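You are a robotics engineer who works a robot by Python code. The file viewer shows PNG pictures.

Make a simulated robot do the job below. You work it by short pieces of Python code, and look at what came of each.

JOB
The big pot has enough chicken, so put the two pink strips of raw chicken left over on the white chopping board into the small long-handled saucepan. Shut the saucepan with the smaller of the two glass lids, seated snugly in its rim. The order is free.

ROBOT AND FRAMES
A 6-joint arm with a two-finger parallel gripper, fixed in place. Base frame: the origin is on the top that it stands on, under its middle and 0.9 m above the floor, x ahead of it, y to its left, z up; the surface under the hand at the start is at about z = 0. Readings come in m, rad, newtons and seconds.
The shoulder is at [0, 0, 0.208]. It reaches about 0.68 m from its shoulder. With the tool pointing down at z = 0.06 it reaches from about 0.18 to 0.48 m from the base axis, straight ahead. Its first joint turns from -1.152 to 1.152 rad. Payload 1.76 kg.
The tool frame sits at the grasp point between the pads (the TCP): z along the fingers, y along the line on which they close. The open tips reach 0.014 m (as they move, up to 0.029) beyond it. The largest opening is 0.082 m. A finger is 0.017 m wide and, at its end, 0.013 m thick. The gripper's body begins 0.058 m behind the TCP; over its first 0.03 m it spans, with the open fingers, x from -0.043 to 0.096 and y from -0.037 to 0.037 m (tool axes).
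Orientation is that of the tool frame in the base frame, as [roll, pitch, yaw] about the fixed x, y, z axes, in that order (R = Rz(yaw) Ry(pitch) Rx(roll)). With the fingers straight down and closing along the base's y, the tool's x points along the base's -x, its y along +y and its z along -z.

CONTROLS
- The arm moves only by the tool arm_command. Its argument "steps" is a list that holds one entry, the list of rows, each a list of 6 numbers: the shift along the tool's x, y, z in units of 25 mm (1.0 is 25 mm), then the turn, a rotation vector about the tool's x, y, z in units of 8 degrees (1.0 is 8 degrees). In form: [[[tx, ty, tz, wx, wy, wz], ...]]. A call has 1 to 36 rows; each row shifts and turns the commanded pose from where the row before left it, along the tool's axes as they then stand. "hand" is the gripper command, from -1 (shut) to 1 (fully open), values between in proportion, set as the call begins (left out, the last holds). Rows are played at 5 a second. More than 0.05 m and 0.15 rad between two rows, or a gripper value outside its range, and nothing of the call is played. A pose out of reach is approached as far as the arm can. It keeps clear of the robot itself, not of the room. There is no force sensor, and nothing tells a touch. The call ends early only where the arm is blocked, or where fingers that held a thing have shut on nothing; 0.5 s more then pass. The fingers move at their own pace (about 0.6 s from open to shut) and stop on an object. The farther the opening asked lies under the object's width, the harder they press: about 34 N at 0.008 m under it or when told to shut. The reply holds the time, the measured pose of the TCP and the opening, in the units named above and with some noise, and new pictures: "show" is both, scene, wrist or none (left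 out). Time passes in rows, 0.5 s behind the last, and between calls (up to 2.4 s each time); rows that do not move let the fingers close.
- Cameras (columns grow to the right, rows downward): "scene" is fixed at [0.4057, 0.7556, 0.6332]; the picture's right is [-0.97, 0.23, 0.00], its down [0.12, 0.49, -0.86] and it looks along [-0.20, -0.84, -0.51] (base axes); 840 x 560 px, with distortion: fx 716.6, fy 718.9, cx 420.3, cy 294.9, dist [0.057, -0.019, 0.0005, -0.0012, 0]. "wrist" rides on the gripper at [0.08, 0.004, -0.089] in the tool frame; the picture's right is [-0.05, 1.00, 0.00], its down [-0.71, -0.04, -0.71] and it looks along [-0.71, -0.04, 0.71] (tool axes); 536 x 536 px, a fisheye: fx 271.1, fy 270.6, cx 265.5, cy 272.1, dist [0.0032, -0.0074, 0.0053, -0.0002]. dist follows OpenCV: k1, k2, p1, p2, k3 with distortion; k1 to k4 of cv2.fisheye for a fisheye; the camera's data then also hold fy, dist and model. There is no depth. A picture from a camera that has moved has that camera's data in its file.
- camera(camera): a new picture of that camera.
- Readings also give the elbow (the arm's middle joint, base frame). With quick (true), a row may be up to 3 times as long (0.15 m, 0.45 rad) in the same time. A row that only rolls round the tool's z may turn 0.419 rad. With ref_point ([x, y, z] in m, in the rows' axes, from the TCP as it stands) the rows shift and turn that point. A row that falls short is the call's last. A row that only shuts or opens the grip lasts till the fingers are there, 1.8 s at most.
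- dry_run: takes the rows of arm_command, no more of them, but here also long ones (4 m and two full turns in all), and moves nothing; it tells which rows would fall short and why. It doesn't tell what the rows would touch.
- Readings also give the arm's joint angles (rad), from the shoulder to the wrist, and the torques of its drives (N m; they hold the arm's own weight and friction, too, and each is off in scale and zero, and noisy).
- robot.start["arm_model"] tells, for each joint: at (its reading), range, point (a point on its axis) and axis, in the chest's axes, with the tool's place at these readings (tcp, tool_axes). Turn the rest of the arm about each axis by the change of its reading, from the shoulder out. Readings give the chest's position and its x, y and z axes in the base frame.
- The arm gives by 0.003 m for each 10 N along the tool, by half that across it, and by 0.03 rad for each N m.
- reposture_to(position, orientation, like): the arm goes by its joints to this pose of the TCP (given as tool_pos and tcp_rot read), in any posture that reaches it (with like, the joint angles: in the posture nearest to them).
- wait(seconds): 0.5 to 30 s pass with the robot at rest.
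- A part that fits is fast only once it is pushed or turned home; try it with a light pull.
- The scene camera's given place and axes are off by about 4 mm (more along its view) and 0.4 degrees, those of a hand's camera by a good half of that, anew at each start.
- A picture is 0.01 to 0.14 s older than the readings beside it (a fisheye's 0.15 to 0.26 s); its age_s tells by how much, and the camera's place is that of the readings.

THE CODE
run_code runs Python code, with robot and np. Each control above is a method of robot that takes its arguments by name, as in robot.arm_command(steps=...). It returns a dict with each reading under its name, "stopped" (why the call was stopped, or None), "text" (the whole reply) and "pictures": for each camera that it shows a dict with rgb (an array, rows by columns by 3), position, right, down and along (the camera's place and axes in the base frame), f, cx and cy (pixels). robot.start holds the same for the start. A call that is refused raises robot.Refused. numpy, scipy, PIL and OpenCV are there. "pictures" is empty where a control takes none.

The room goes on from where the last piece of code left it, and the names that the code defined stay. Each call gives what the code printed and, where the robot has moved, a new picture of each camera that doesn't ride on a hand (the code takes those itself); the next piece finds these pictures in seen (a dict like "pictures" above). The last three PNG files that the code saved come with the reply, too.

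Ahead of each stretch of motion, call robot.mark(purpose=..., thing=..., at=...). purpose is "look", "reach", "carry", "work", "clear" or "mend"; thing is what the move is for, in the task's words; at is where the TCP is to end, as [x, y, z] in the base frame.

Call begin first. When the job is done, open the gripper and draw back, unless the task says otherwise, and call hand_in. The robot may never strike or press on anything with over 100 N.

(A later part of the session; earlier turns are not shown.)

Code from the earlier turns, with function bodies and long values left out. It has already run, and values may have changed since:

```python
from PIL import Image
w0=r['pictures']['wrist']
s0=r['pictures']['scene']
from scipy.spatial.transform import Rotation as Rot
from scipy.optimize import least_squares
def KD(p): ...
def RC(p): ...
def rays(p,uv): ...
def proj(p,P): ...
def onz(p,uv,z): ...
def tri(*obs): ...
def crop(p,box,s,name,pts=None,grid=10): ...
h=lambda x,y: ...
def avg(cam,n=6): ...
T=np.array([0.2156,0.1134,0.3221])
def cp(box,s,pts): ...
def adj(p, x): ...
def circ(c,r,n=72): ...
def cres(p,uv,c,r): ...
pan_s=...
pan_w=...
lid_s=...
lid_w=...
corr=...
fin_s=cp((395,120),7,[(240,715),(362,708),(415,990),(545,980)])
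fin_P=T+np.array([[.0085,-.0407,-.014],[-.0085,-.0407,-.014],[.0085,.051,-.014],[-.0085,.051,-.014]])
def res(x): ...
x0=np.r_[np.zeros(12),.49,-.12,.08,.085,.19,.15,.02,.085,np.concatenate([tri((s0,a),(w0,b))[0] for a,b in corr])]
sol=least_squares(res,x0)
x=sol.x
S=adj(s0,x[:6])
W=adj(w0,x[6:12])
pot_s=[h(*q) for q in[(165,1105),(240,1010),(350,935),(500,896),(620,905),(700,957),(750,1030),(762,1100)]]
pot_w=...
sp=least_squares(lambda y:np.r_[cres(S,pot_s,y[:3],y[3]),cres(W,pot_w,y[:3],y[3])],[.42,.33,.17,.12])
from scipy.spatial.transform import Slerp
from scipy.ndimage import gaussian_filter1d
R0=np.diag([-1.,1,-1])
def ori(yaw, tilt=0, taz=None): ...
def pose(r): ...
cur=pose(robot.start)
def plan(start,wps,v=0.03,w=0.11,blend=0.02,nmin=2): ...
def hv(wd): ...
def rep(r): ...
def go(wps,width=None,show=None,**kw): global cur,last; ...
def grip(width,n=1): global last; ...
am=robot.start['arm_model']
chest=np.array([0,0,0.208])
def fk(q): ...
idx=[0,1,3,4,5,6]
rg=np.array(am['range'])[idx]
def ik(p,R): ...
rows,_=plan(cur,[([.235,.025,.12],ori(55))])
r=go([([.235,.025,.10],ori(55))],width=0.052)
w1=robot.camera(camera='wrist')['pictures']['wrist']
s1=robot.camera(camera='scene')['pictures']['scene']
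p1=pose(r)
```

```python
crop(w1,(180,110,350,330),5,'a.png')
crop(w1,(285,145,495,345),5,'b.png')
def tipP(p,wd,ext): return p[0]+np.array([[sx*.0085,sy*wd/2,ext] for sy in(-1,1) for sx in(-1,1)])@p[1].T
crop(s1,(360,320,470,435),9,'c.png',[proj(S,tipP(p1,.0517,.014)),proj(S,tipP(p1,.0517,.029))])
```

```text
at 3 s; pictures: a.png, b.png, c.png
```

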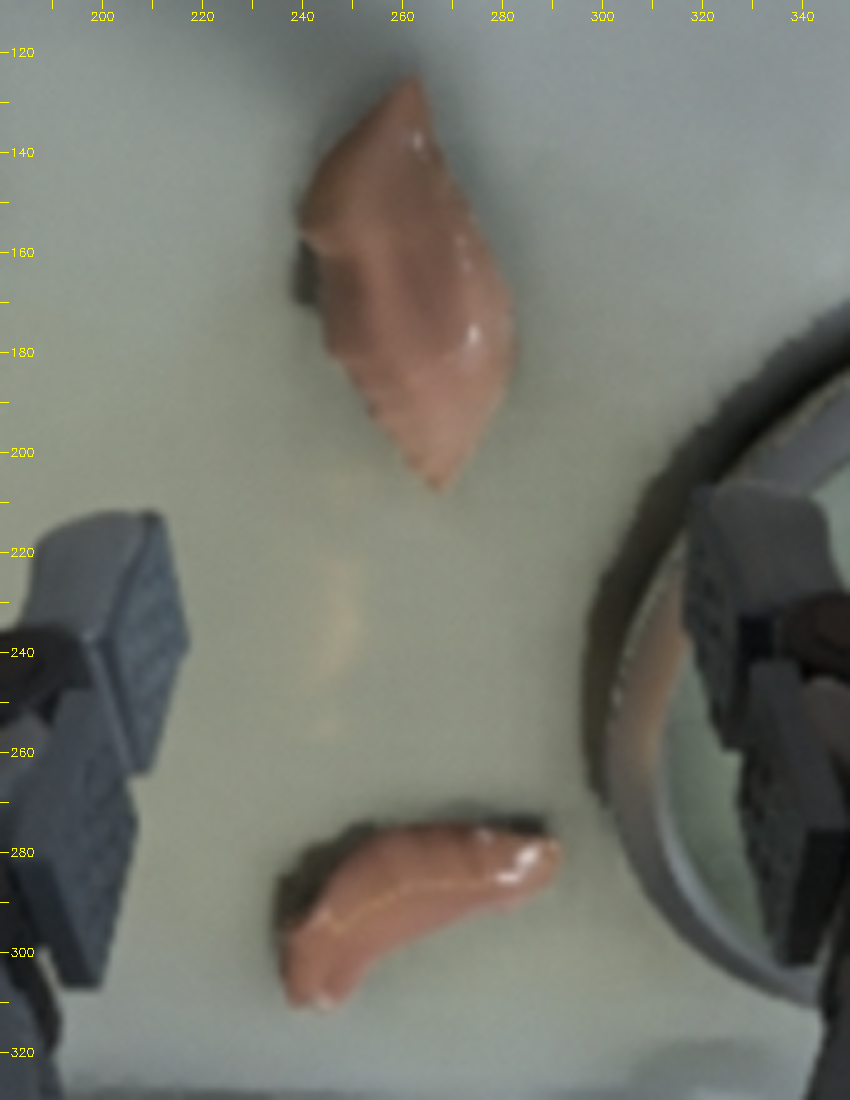

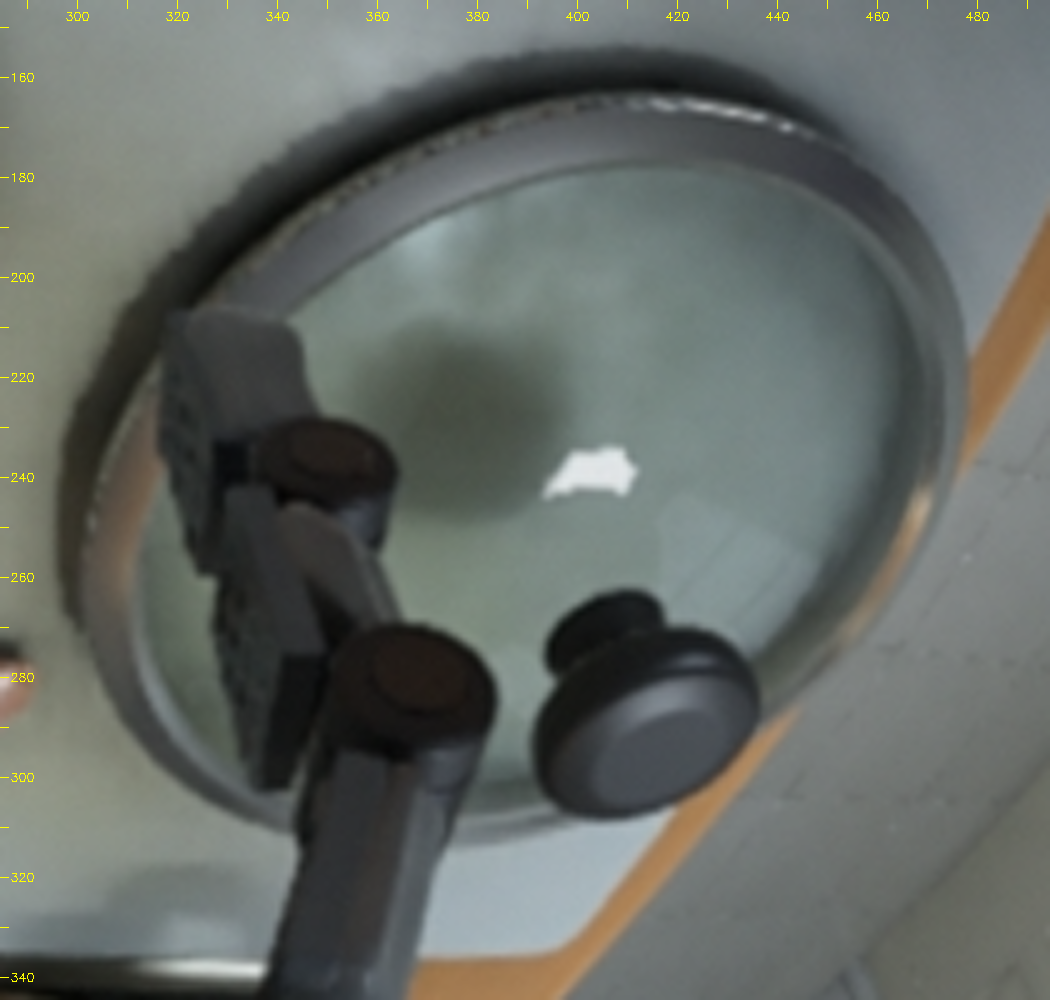

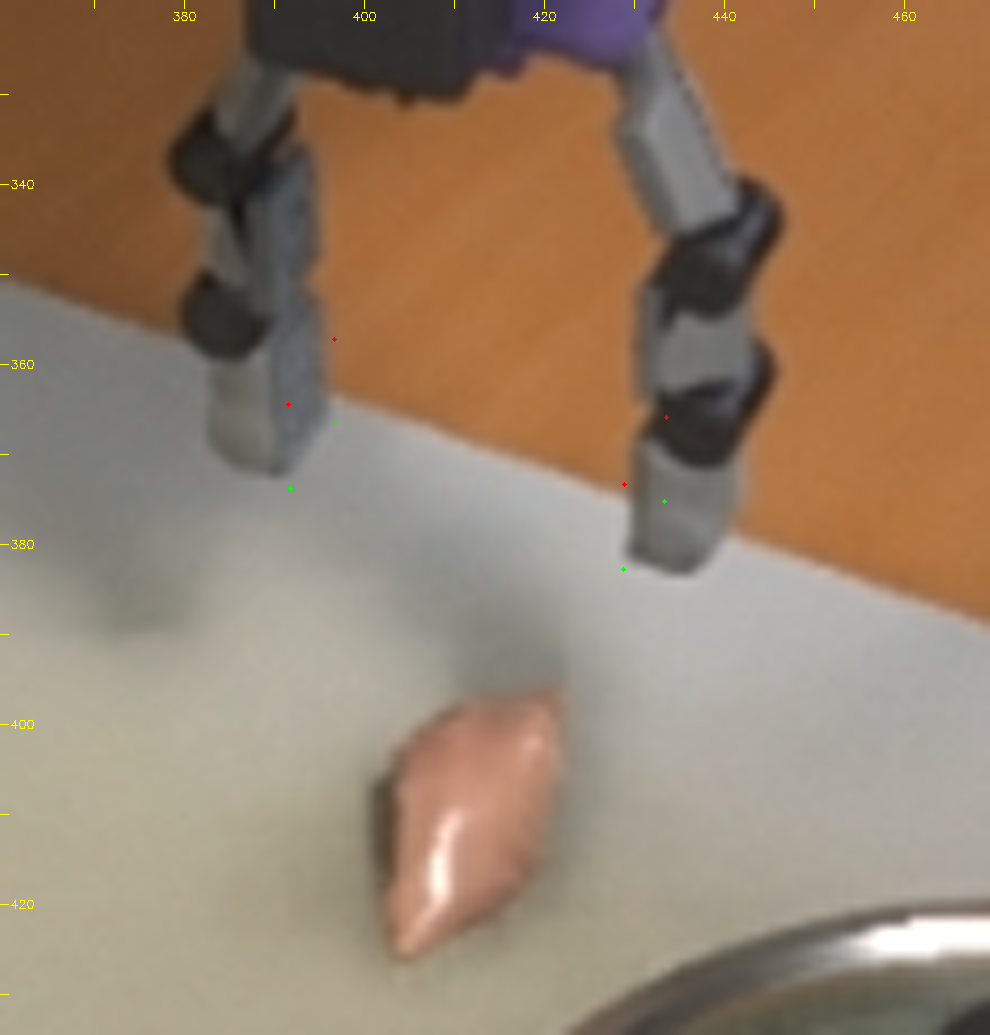

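```python
from scipy.ndimage import map_coordinates
def edge_pts(p,P,rad=4,feat=None):
    uv=proj(p,P); t=np.gradient(uv,axis=0); t/=np.linalg.norm(t,axis=1)[:,None]; n=np.c_[-t[:,1],t[:,0]]
    im=p['rgb'][...,2].astype(float) if feat is None else feat
    s=np.arange(-rad,rad+.01,.1); out=[]
    for a,b,c in zip(uv,n,t):
        pr=np.mean([map_coordinates(im,(a+s[:,None]*b+k*c)[:,::-1].T,order=1,mode='nearest') for k in(-2,-1,0,1,2)],0)
        g=np.abs(gaussian_filter1d(pr,7,order=1,mode='nearest')); out.append(a+s[g.argmax()]*b)
    return np.array(out)
W1=adj(w1,x[6:12])
print(onz(W1,[h(58,165),h(1030,262),h(222,640),h(790,671)],.007), onz(W,[h(229,375),h(799,252),h(484,527)],.007))
C=onz(W1,[h(55,160),h(1033,259),h(795,672),h(220,642)],.007)
def ln(i,a,b,n=10): return C[i]+np.linspace(a,b,n)[:,None]*(C[(i+1)%4]-C[i])
edges=[(0,'w0',edge_pts(W,ln(0,.06,.75))),(0,'w1',edge_pts(W1,ln(0,.06,.93))),(0,'s',edge_pts(S,ln(0,.06,.93))),
       (3,'w0',edge_pts(W,ln(3,.08,.42))),(3,'w0',edge_pts(W,ln(3,.62,.93))),(3,'w1',edge_pts(W1,ln(3,.08,.93))),(3,'s',edge_pts(S,ln(3,.25,.93))),
       (1,'w0',edge_pts(W,ln(1,.7,.93,5))),(1,'w0',edge_pts(W,ln(1,.15,.3,5))),(1,'w1',edge_pts(W1,ln(1,.06,.25,5))),(1,'s',edge_pts(S,ln(1,.06,.3,5)))]
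crop(w0,(0,0,536,400),2,'a.png',[e[2] for e in edges if e[1]=='w0'],grid=0)
crop(w1,(0,0,536,400),2,'b.png',[e[2] for e in edges if e[1]=='w1'],grid=0)
lid_w1=cp((285,145),5,[(80,580),(95,490),(135,400),(250,257),(350,185),(450,132),(550,101),(650,91),(750,104),(850,153),(925,235),(962,330),(968,420),(940,520),(885,610),(820,680),(490,842),(250,818),(170,765),(108,680)])
pts=[{'s':a,'w0':b} for a,b in corr]
pts[1]['w1']=cp((180,110),5,(414,73)); pts[2]['w1']=cp((180,110),5,(439,492)); pts[3]['w1']=cp((285,145),5,(657,752)); pts[4]['w1']=h(77,611); pts[6]['w1']=h(112,765)
pts=pts[1:]
wv={'w0':w0,'w1':w1}
circs={'pan':[('s',pan_s),('w0',pan_w)],'lid':[('s',lid_s),('w0',lid_w),('w1',lid_w1)]}
cinit={'pan':x[12:16],'lid':x[16:20]}
# finger tip corners: (view, pose, width, key of extension, pixels) order: sy=-1:(sx -1,+1), sy=+1:(sx -1,+1)
p0=pose(robot.start)
fins=[('w0',p0,.0814,0,np.r_[cp((80,200),7,[(746,380),(686,190)]),cp((290,150),4,[(236,385),(254,281)])]),
      ('w1',p1,.0517,1,cp((180,110),5,[(190,642),(158,511),(684,615),(695,487)])),
      ('s',p1,.0517,1,cp((360,320),9,[(285,474),(327,412),(628,556),(np.nan,np.nan)]))]
def BA():
    names=list(wv); par={'S':np.zeros(6),'W':np.zeros(6),'zb':np.array([.007]),'ext':np.array([.014,.025])}
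    for k in names: par['d'+k]=np.zeros(6)
    for k in circs: par[k]=np.array(cinit[k])
    for i in (0,1,3):
        d=C[(i+1)%4]-C[i]; a=np.arctan2(d[1],d[0]); par['l%d'%i]=np.array([a,-np.sin(a)*C[i][0]+np.cos(a)*C[i][1]])
    allv=dict(wv,s=s0)
    for i,q in enumerate(pts): par['p%d'%i]=tri(*[(allv[k],u) for k,u in q.items()])[0]
    ks=list(par); off=np.cumsum([0]+[len(par[k]) for k in ks])
    un=lambda v:{k:v[off[i]:off[i+1]] for i,k in enumerate(ks)}
    def cams(P):
        c={k:adj(adj(wv[k],P['W']),P['d'+k]) for k in names}; c['s']=adj(s0,P['S']); return c
    def f(v):
        P=un(v); c=cams(P)
        o=[P['S']/[.007,.007,.007,.004,.004,.006],P['W']/[.004,.004,.004,.0022,.0022,.0022],[(P['ext'][0]-.014)/.0007]]
        o+=[P['d'+k]/[.002,.002,.002,.0005,.0005,.0005] for k in names]
        for k,l in circs.items():
            for vn,uv in l: o.append(cres(c[vn],uv,P[k][:3],P[k][3])/.8)
        for i,q in enumerate(pts):
            for vn,uv in q.items(): o.append((proj(c[vn],P['p%d'%i])[0]-uv)/1.)
        for i,vn,uv in edges:
            X=onz(c[vn],uv,P['zb'][0]); a,d=P['l%d'%i]; o.append((-np.sin(a)*X[:,0]+np.cos(a)*X[:,1]-d)/.001)
        o.append((proj(c['s'],fin_P)-fin_s).ravel()/1.5)
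        for vn,ps,wd,e,uv in fins:
            cc=c['s'] if vn=='s' else adj(wv[vn],P['W'])
            o.append(np.nan_to_num(proj(cc,tipP(ps,wd,P['ext'][e]))-uv).ravel()/1.5)
        return np.concatenate(o)
    s=least_squares(f,np.concatenate([par[k] for k in ks]),loss='soft_l1',x_scale=.01); P=un(s.x)
    sd=un(np.sqrt(np.diag(np.linalg.pinv(s.jac.T@s.jac)))); print('cost',s.cost,len(s.fun))
    for k in ks: print(k,P[k],'+-',sd[k])
    return P,cams(P)
P,cams=BA()
print('A',onz(cams['w1'],cp((180,110),5,[(414,73),(439,492),(300,225),(328,350),(512,300),(465,200),(408,280)]),0.012))
```

```text
[[ 0.3101 -0.1635  0.007 ]
 [ 0.0267  0.101   0.007 ]
 [ 0.5064  0.0464  0.007 ]
 [ 0.2294  0.3114  0.007 ]] [[ 0.31   -0.1609  0.007 ]
 [ 0.2305  0.322   0.007 ]
 [ 0.512   0.0501  0.007 ]]
cost 33.827167641713345 270
S [-0.0005  0.0093 -0.0003  0.0022  0.0001 -0.0047] +- [0.0024 0.0035 0.003  0.003  0.0021 0.0032]
W [-0.0008 -0.0001  0.0018  0.0008  0.0001  0.0021] +- [0.0031 0.0031 0.003  0.0005 0.0007 0.0009]
zb [0.0064] +- [0.0013]
ext [0.0139 0.0256] +- [0.0007 0.0011]
dw0 [ 0.0028  0.0015 -0.0016 -0.0002 -0.0003  0.0001] +- [0.0029 0.0021 0.0023 0.0005 0.0006 0.0005]
dw1 [-0.0038 -0.0028  0.0023  0.      0.0003 -0.0003] +- [0.0037 0.0027 0.0025 0.0005 0.0006 0.0006]
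pan [ 0.4565 -0.1563  0.0903  0.0894] +- [0.0015 0.0025 0.0018 0.0005]
lid [0.1834 0.156  0.015  0.0903] +- [0.0009 0.0008 0.0013 0.0004]
l0 [ 2.3794 -0.0942] +- [0.0043 0.0011]
l1 [0.8145 0.0557] +- [0.0047 0.0013]
l3 [-2.3331  0.3415] +- [0.0048 0.0017]
p0 [ 0.2141 -0.0034  0.0084] +- [0.0009 0.001  0.002 ]
p1 [0.2514 0.05   0.0085] +- [0.0011 0.0011 0.0018]
p2 [0.1837 0.1556 0.0634] +- [0.001  0.0011 0.0014]
p3 [ 0.6302 -0.0517 -0.0034] +- [0.0024 0.0024 0.0022]
p4 [0.2918 0.1362 0.0072] +- [0.0013 0.0016 0.0023]
p5 [0.6399 0.0248 0.092 ] +- [0.0022 0.0025 0.0019]
p6 [ 0.3567 -0.2877  0.0042] +- [0.0022 0.0057 0.0042]
A [[ 0.2134 -0.0042  0.012 ]
 [ 0.2505  0.0483  0.012 ]
 [ 0.2386  0.003   0.012 ]
 [ 0.248   0.0199  0.012 ]
 [ 0.2232  0.0296  0.012 ]
 [ 0.2192  0.0139  0.012 ]
 [ 0.2325  0.0185  0.012 ]]
at 3 s; pictures: a.png, b.png
```

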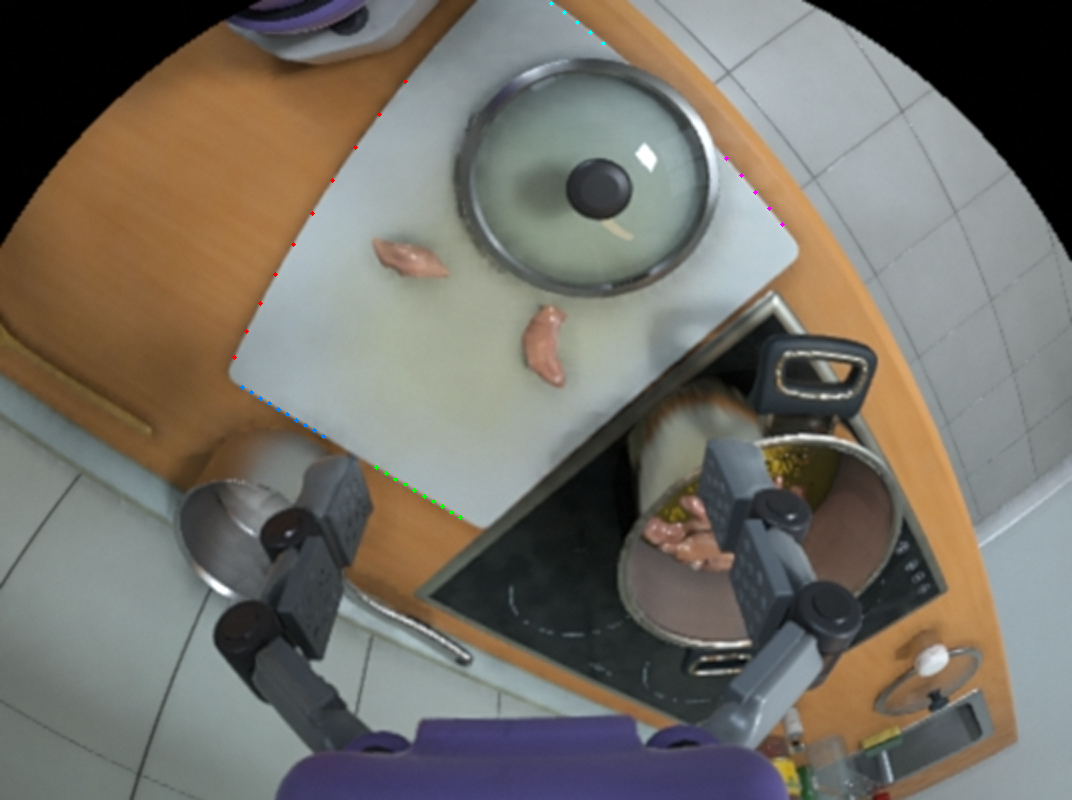

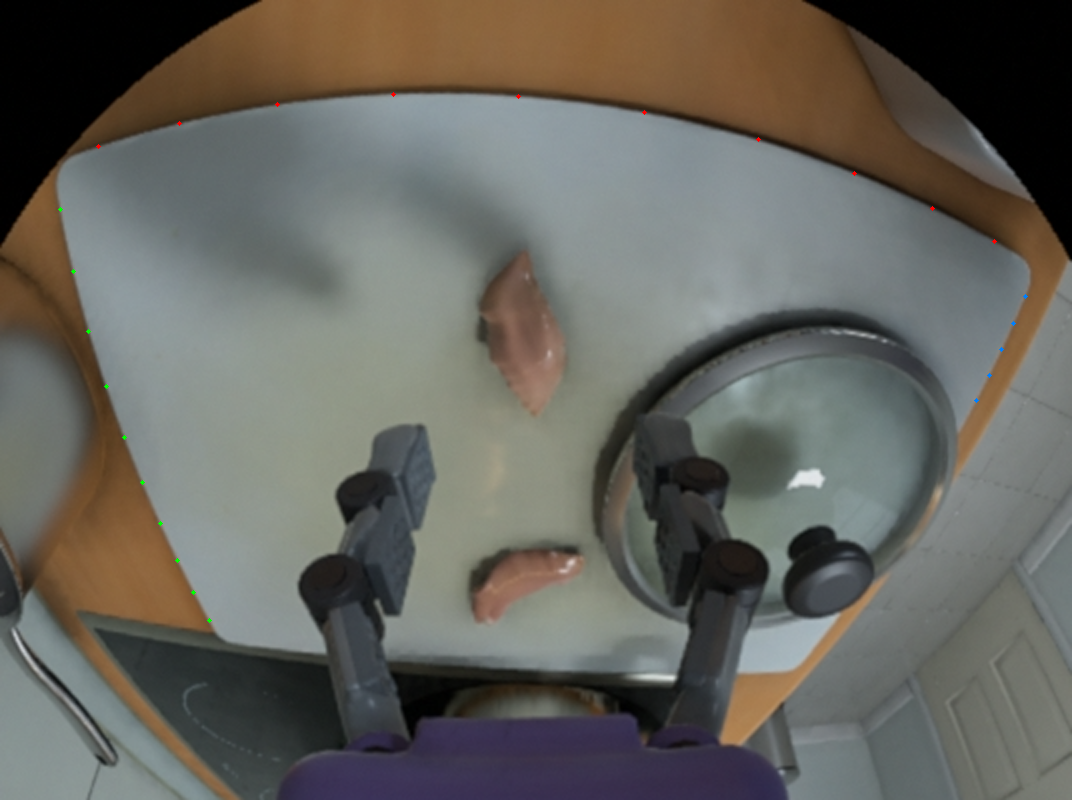

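```python
robot.mark(purpose='reach',thing='first strip of raw chicken',at=[.2335,.021,.037])
r=go([([.2350,.0215,.038],ori(64))],v=0.018)
w2=robot.camera(camera='wrist')['pictures']['wrist']; s2=robot.camera(camera='scene')['pictures']['scene']; p2=pose(r)
crop(w2,(150,130,390,350),4,'a.png'); crop(s2,(350,345,480,450),8,'b.png')
```

```text
{'t': 4.4, 'tool_pos': [0.2332, 0.022, 0.0381], 'tcp_rot': [3.138, 0.003, -2.024], 'grip_width': 0.0517, 'joint angles': [-0.087, 0.229, 0.0, 2.327, -0.003, 0.586, -1.028], 'joint torques': [0.11, -4.11, -0.18, -2.57, 0.07, -0.07, -0.03], 'stopped': None}
rows 6 err [-0.0018  0.0005  0.0001] [0.0043 0.0019 0.0006]
at 4 s; pictures: scene, a.png, b.png
```

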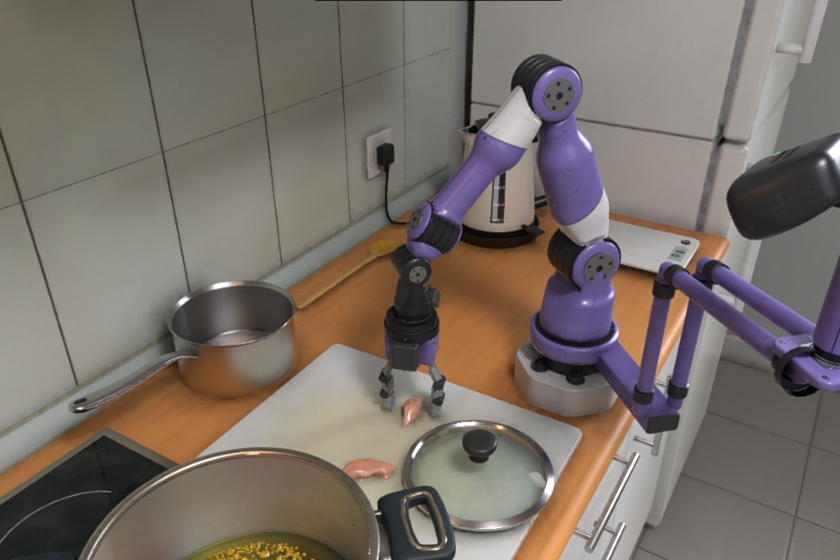

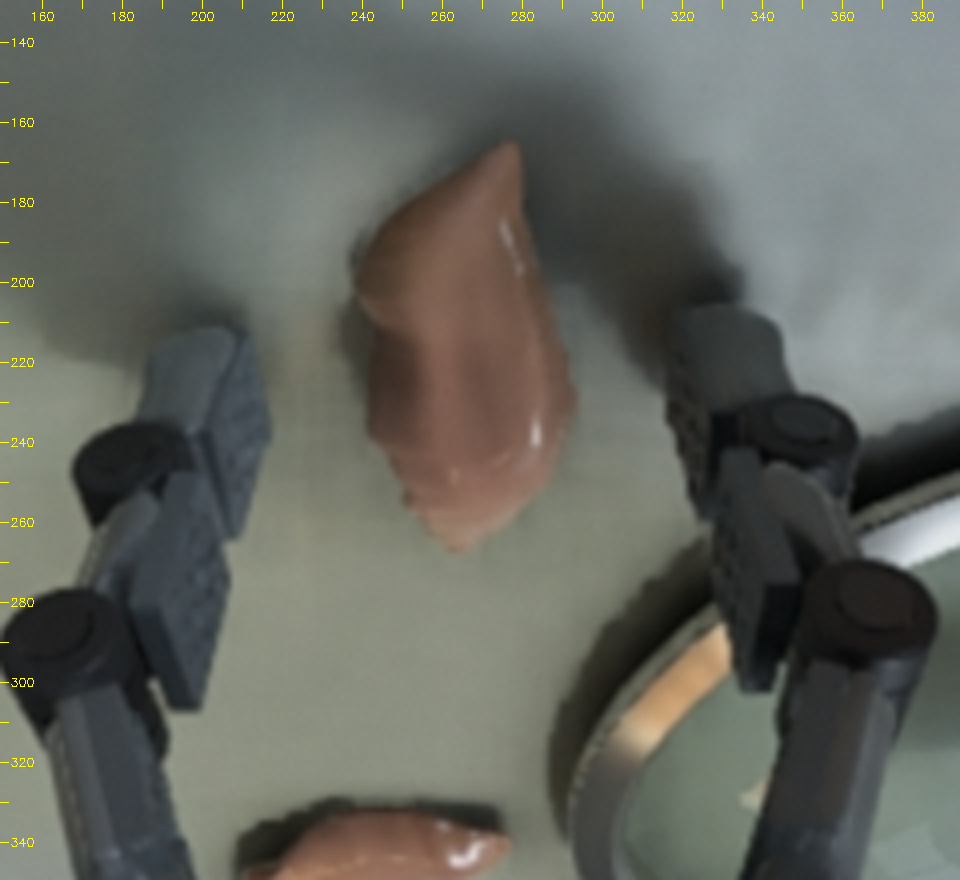

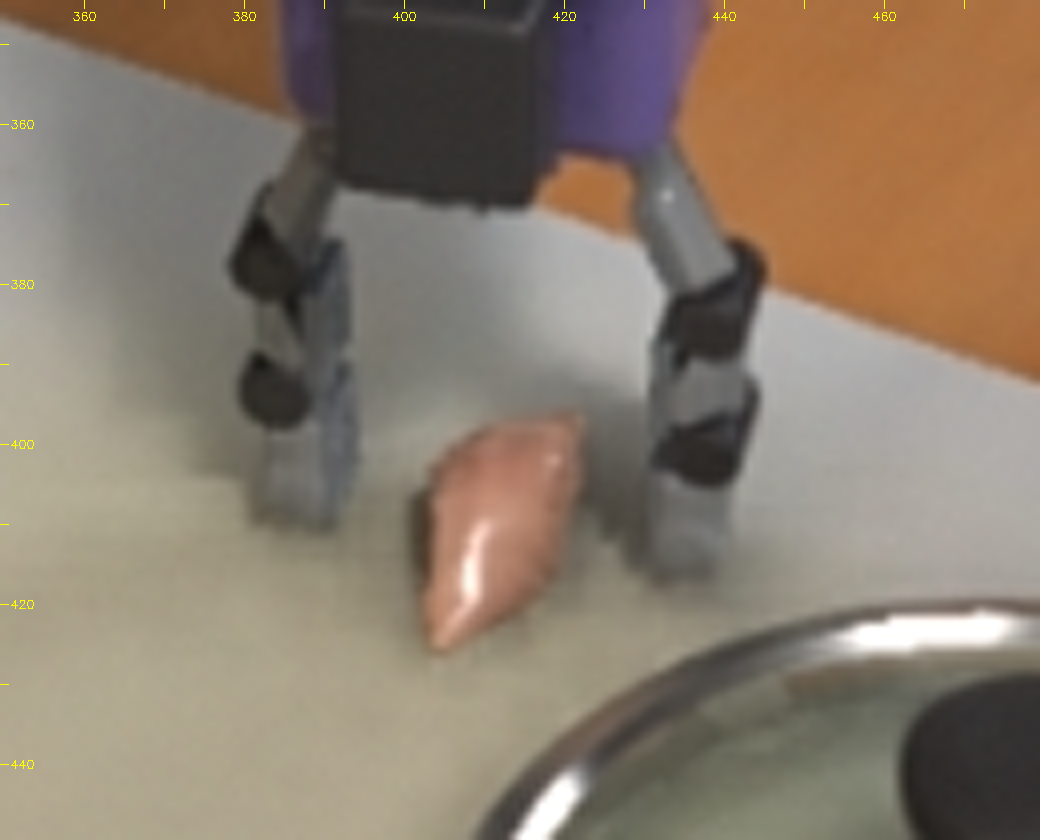

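```python
W2=adj(w2,P['W']); wv['w2']=w2
edges+=[(0,'w2',edge_pts(W2,ln(0,.15,.85)))]
pts[0]['w2']=cp((150,130),4,(512,140)); pts[1]['w2']=cp((150,130),4,(455,552))
P,cams=BA()
dz=float(np.clip(p2[0][2]-(P['zb'][0]+.0302),0,.003)); print(dz)
r=robot.arm_command(steps=[[[0,0,dz/.025,0,0,0],[0]*6,[0]*6]],hand=hv(.017)); cur=(cur[0]-[0,0,dz],cur[1]); rep(r)
w3=robot.camera(camera='wrist')['pictures']['wrist']; s3=robot.camera(camera='scene')['pictures']['scene']
crop(w3,(150,130,390,350),4,'a.png'); crop(s3,(350,345,480,450),8,'b.png')
```

```text
cost 42.09151242524445 290
S [ 0.0003  0.0096 -0.0006  0.0022  0.0003 -0.001 ] +- [0.0024 0.0034 0.0028 0.0029 0.002  0.0031]
W [-0.0002 -0.0009  0.0014  0.0009  0.0002  0.0029] +- [0.0031 0.0031 0.0029 0.0005 0.0007 0.0009]
zb [0.0077] +- [0.0014]
ext [0.0139 0.0253] +- [0.0006 0.001 ]
dw0 [ 0.0033  0.001  -0.0018 -0.0002 -0.0002  0.    ] +- [0.0028 0.0018 0.0024 0.0005 0.0006 0.0005]
dw1 [-0.0042 -0.002   0.0026  0.0001  0.0007 -0.0014] +- [0.0037 0.0022 0.0026 0.0004 0.0008 0.0008]
dw2 [ 0.0001 -0.0003 -0.0001 -0.0001 -0.0002  0.0007] +- [0.002  0.0019 0.002  0.0005 0.0005 0.0009]
pan [ 0.4552 -0.1556  0.0913  0.0891] +- [0.0014 0.0023 0.0018 0.0005]
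lid [0.1833 0.1553 0.0163 0.0899] +- [0.0008 0.0008 0.0013 0.0004]
l0 [ 2.3792 -0.0941] +- [0.0041 0.001 ]
l1 [0.8139 0.055 ] +- [0.0047 0.0013]
l3 [-2.3324  0.3407] +- [0.0047 0.0015]
p0 [ 0.2145 -0.0022  0.0116] +- [0.0007 0.0008 0.0017]
p1 [0.2511 0.05   0.0109] +- [0.0009 0.0011 0.0016]
p2 [0.1836 0.155  0.0644] +- [0.0009 0.0011 0.0014]
p3 [ 0.6281 -0.0515 -0.0021] +- [0.0022 0.0023 0.0021]
p4 [0.2912 0.1356 0.0084] +- [0.0013 0.0016 0.0023]
p5 [0.6377 0.0248 0.0929] +- [0.0021 0.0024 0.0018]
p6 [ 0.3558 -0.2868  0.0055] +- [0.0021 0.0056 0.0042]
0.00024657229429358996
{'t': 5.7, 'tool_pos': [0.2334, 0.0217, 0.0384], 'tcp_rot': [3.14, 0.003, -2.024], 'grip_width': 0.0169, 'joint angles': [-0.087, 0.227, 0.0, 2.328, -0.003, 0.586, -1.028], 'joint torques': [-0.33, -3.97, -0.18, -2.1, -0.14, 0.17, 0.02], 'stopped': None}
at 6 s; pictures: scene, a.png, b.png
```

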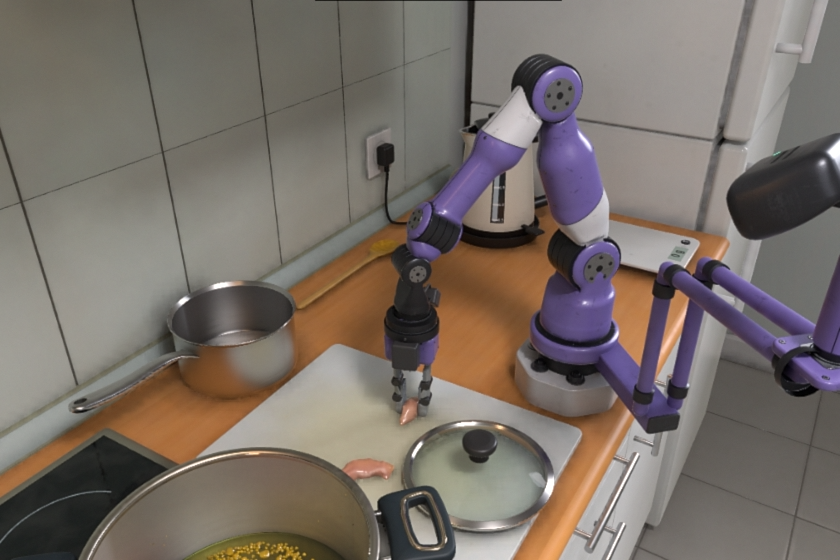

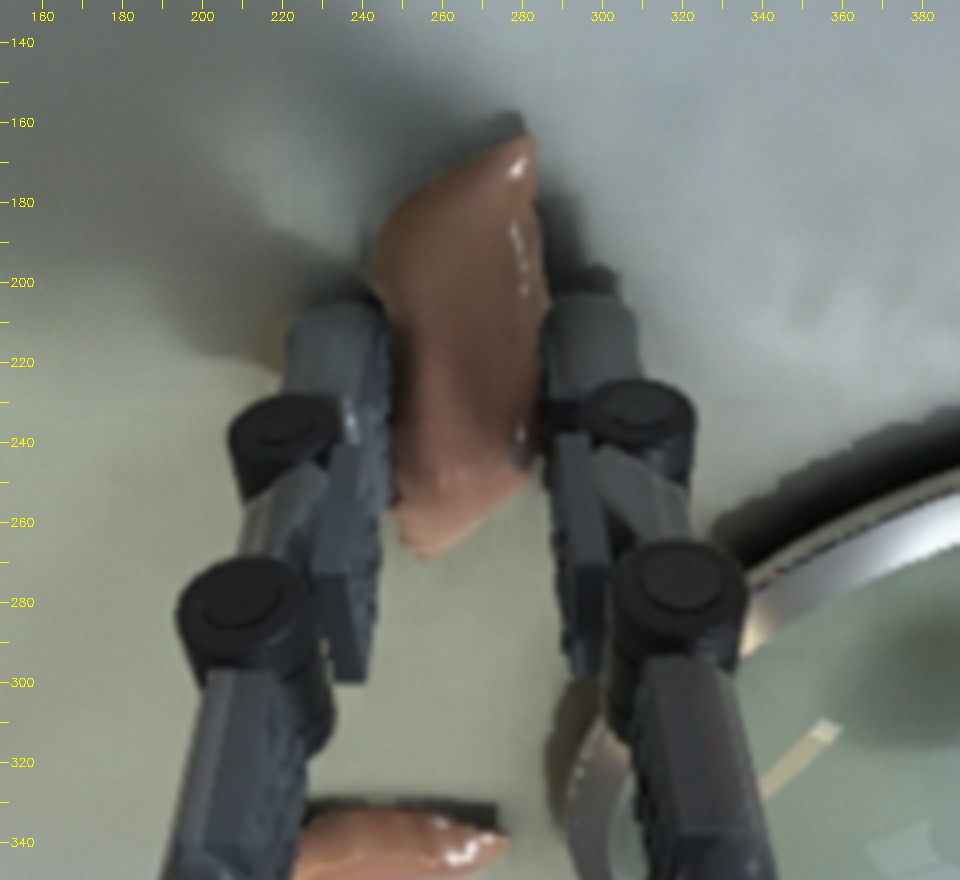

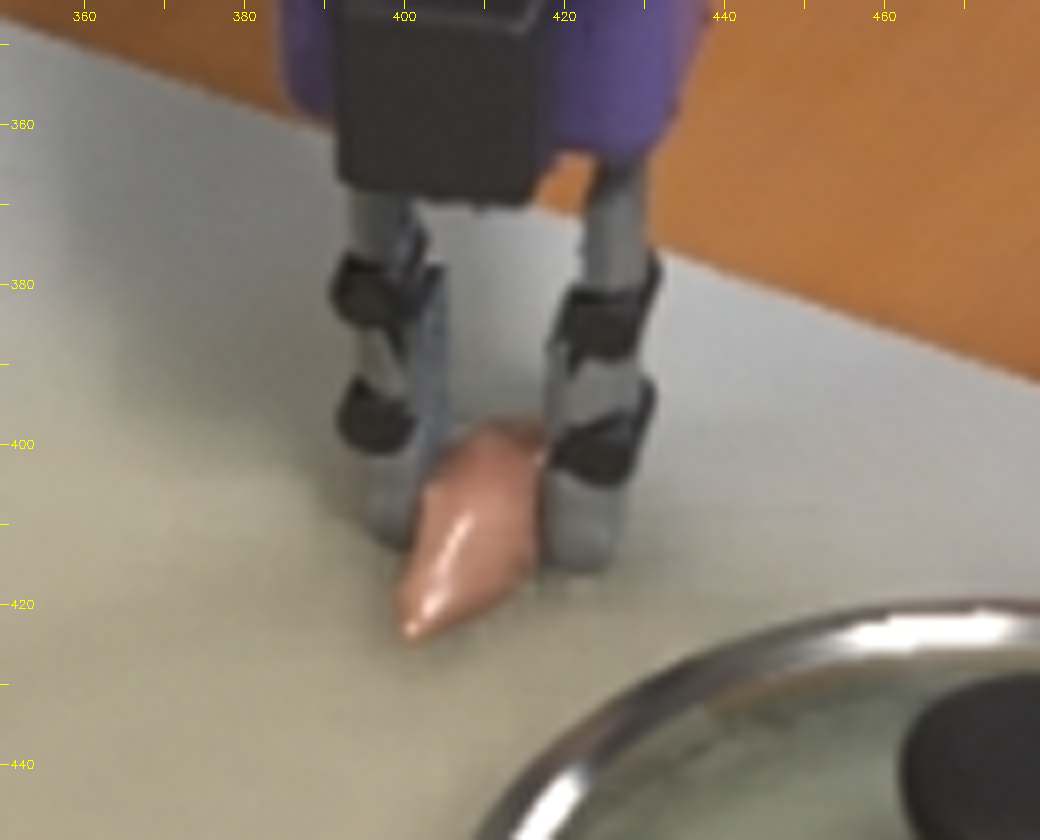

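```python
robot.mark(purpose='carry',thing='first strip of raw chicken',at=[.438,-.174,.043])
r=go([([.236,.019,.09],ori(60)),([.33,-.075,.16],ori(20))],v=0.025)
w4=robot.camera(camera='wrist')['pictures']['wrist']; s4=robot.camera(camera='scene')['pictures']['scene']; p4=pose(r)
crop(w4,(0,0,536,536),2,'a.png',grid=0)
```

```text
{'t': 8.3, 'tool_pos': [0.3309, -0.0752, 0.1602], 'tcp_rot': [3.137, 0.001, -2.793], 'grip_width': 0.017, 'joint angles': [0.23, 0.319, 0.0, 1.614, -0.012, 1.21, -0.565], 'joint torques': [-0.12, -6.98, -0.23, -4.09, 0.0, -0.05, 0.02], 'stopped': None}
rows 11 err [ 0.0009 -0.0002  0.0002] [ 0.0047  0.0006 -0.0005]
at 8 s; pictures: scene, a.png
```

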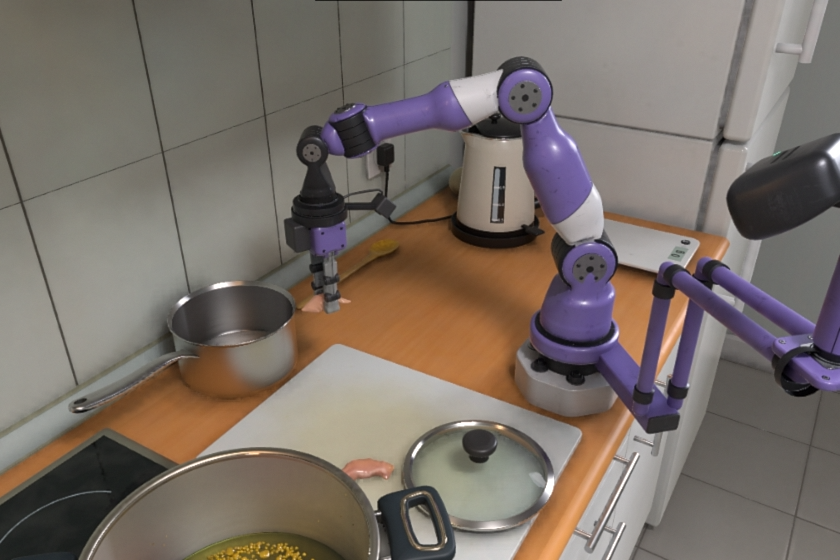

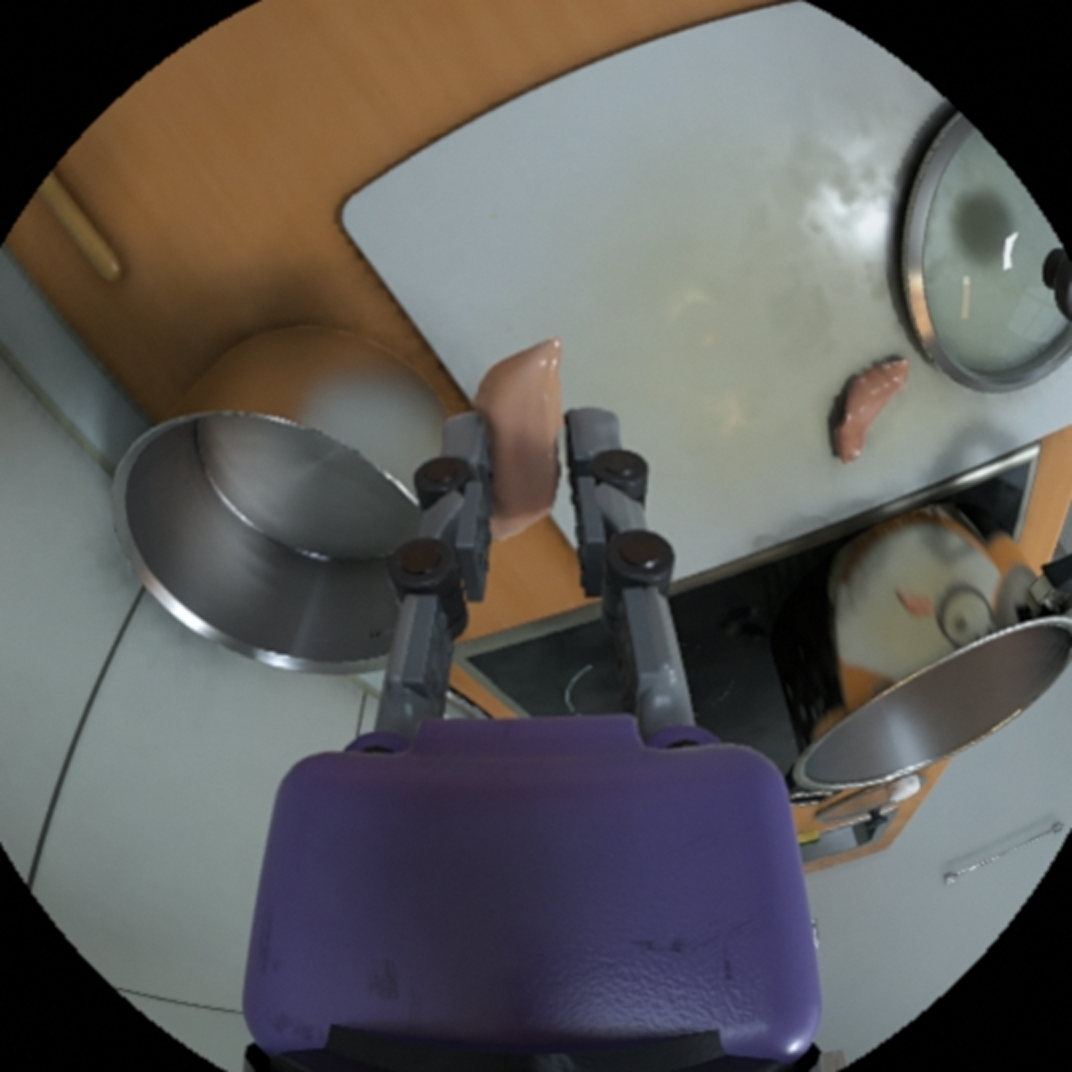

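```python
W4=adj(w4,P['W'])
crop(w4,(190,150,350,310),6,'a.png')
crop(w4,(40,150,260,350),5,'b.png',[proj(W4,circ(P['pan'][:3],P['pan'][3]))])
crop(s4,(270,180,410,330),7,'c.png')
```

```text
at 8 s; pictures: a.png, b.png, c.png
```

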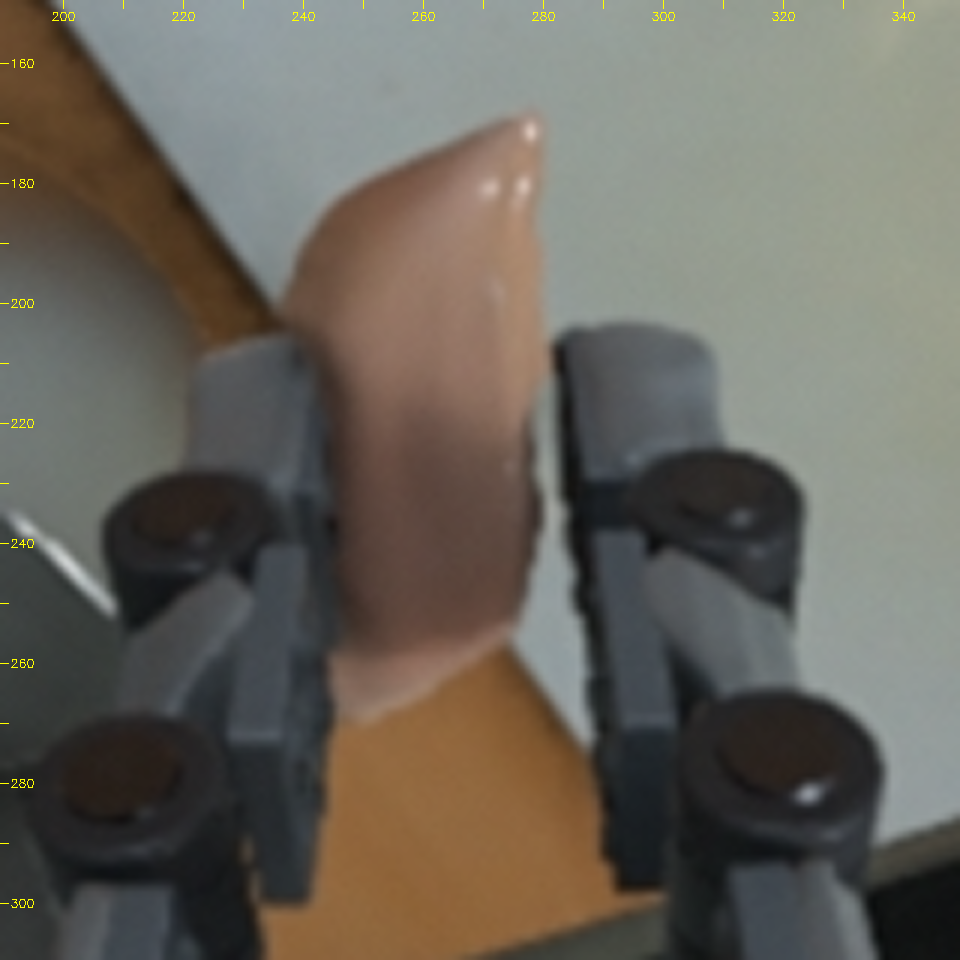

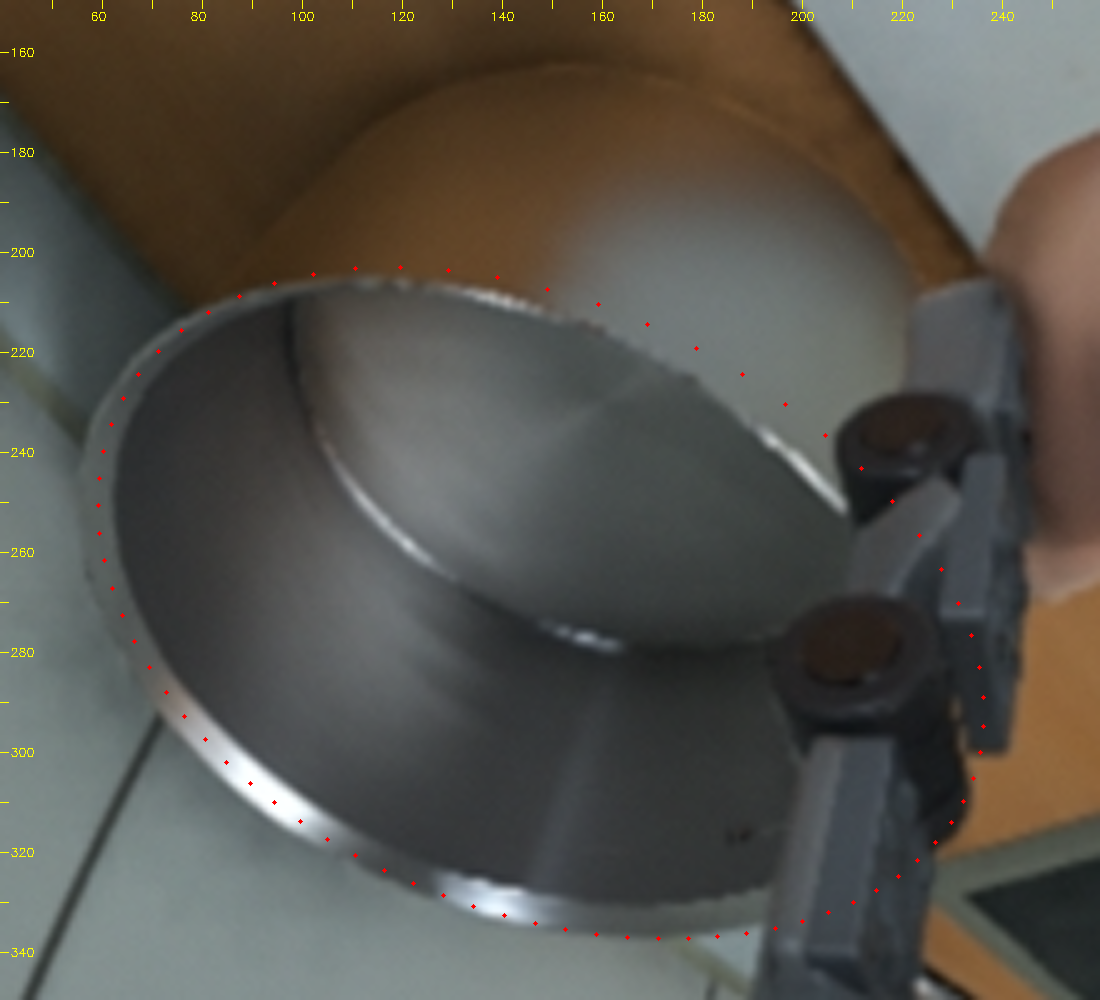

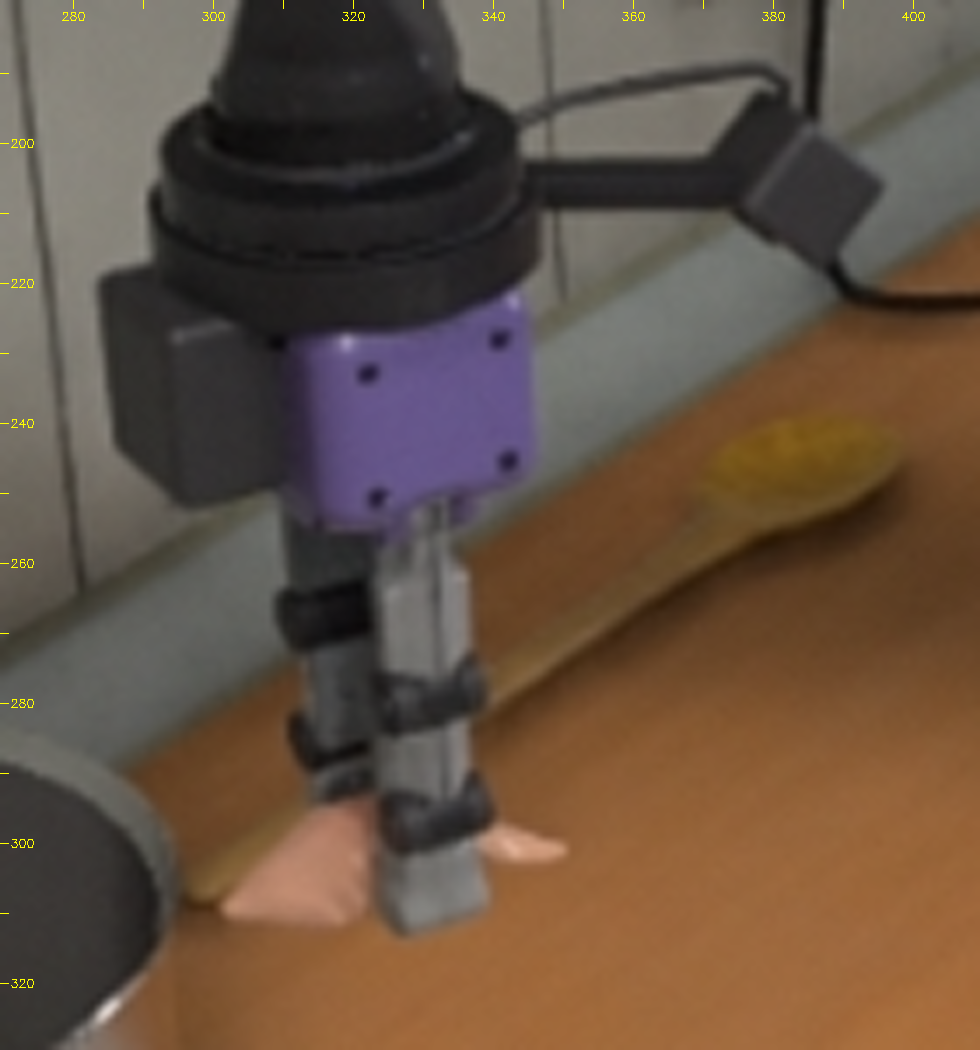

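```python
wv['w4']=w4
pan_w4=cp((40,150),5,[(80,490),(95,415),(140,348),(200,308),(280,283),(370,276),(470,284),(560,309),(700,375),(770,426),(840,490),(90,580),(130,675),(180,742),(240,800),(320,853),(420,897),(510,923),(620,937),(730,933)])
circs['pan'].append(('w4',pan_w4))
edges+=[(0,'w4',edge_pts(W4,ln(0,.06,.5))),(3,'w4',edge_pts(W4,ln(3,.68,.93,6)))]
pts[6]['w4']=h(116,280)
P,cams=BA()
```

```text
cost 71.07993928153941 334
S [ 0.0014  0.0083 -0.0018  0.003   0.0007 -0.0001] +- [0.0024 0.0034 0.0027 0.003  0.002  0.003 ]
W [ 0.0003 -0.0007  0.003   0.0009  0.      0.0036] +- [0.0027 0.0028 0.003  0.0005 0.0006 0.0008]
zb [0.0091] +- [0.0013]
ext [0.014  0.0253] +- [0.0006 0.001 ]
dw0 [ 0.002   0.     -0.002  -0.0002 -0.0002 -0.0003] +- [0.0023 0.0016 0.0023 0.0005 0.0005 0.0006]
dw1 [-0.0056 -0.002   0.0021  0.0001  0.0015 -0.0022] +- [0.004  0.0021 0.0023 0.0004 0.001  0.0007]
dw2 [-0.0003 -0.0002 -0.0002 -0.0002  0.      0.0007] +- [0.002  0.0019 0.002  0.0005 0.0005 0.0008]
dw4 [ 0.0015  0.0009  0.0007  0.     -0.0015  0.0006] +- [0.0025 0.0021 0.002  0.0005 0.0011 0.0008]
pan [ 0.4564 -0.1604  0.0891  0.0892] +- [0.0013 0.0012 0.0013 0.0005]
lid [0.1836 0.1553 0.0175 0.0896] +- [0.0008 0.0008 0.0012 0.0003]
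l0 [ 2.3795 -0.0947] +- [0.0038 0.001 ]
l1 [0.8126 0.0546] +- [0.0046 0.0013]
l3 [-2.3345  0.3392] +- [0.0047 0.0013]
p0 [ 0.2145 -0.0022  0.0123] +- [0.0007 0.0008 0.0017]
p1 [0.2512 0.0501 0.0114] +- [0.0008 0.0009 0.0015]
p2 [0.184  0.1549 0.0655] +- [0.0009 0.0011 0.0014]
p3 [ 0.628  -0.0514 -0.0016] +- [0.0021 0.0021 0.0021]
p4 [0.2913 0.1354 0.0092] +- [0.0013 0.0016 0.0023]
p5 [0.6375 0.0251 0.0933] +- [0.002  0.0023 0.0018]
p6 [ 0.3573 -0.287   0.0069] +- [0.002  0.0036 0.0036]
at 8 s; pictures: none, as the robot has not moved
```

```python
wps=[([.428,-.170,.155],ori(0,4,-20)),([.436,-.176,.10],ori(0,4,-20)),([.436,-.176,.045],ori(0,4,-20))]
rows,_=plan(cur,wps,v=.025,blend=.015); t=robot.dry_run(steps=[rows])['text']; print(t)
if 'every row' in t:
    robot.mark(purpose='carry',thing='first strip of raw chicken',at=[.436,-.176,.045])
    r=go(wps,width=.013,v=.025,blend=.015)
    w5=robot.camera(camera='wrist')['pictures']['wrist']; p5=pose(r)
    crop(w5,(0,0,536,536),2,'a.png',grid=0)
```

```text
every row is in reach
{'t': 11.0, 'tool_pos': [0.4341, -0.1757, 0.0431], 'tcp_rot': [-3.12, 0.068, -3.139], 'grip_width': 0.0126, 'joint angles': [0.387, 1.058, 0.0, 0.864, -0.012, 1.15, -0.377], 'joint torques': [0.09, -10.35, -0.19, -4.17, -0.03, -0.15, -0.03], 'stopped': None}
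rows 12 err [-0.0019  0.0003 -0.0019] [ 0.0023 -0.0024  0.002 ]
at 11 s; pictures: scene, a.png
```

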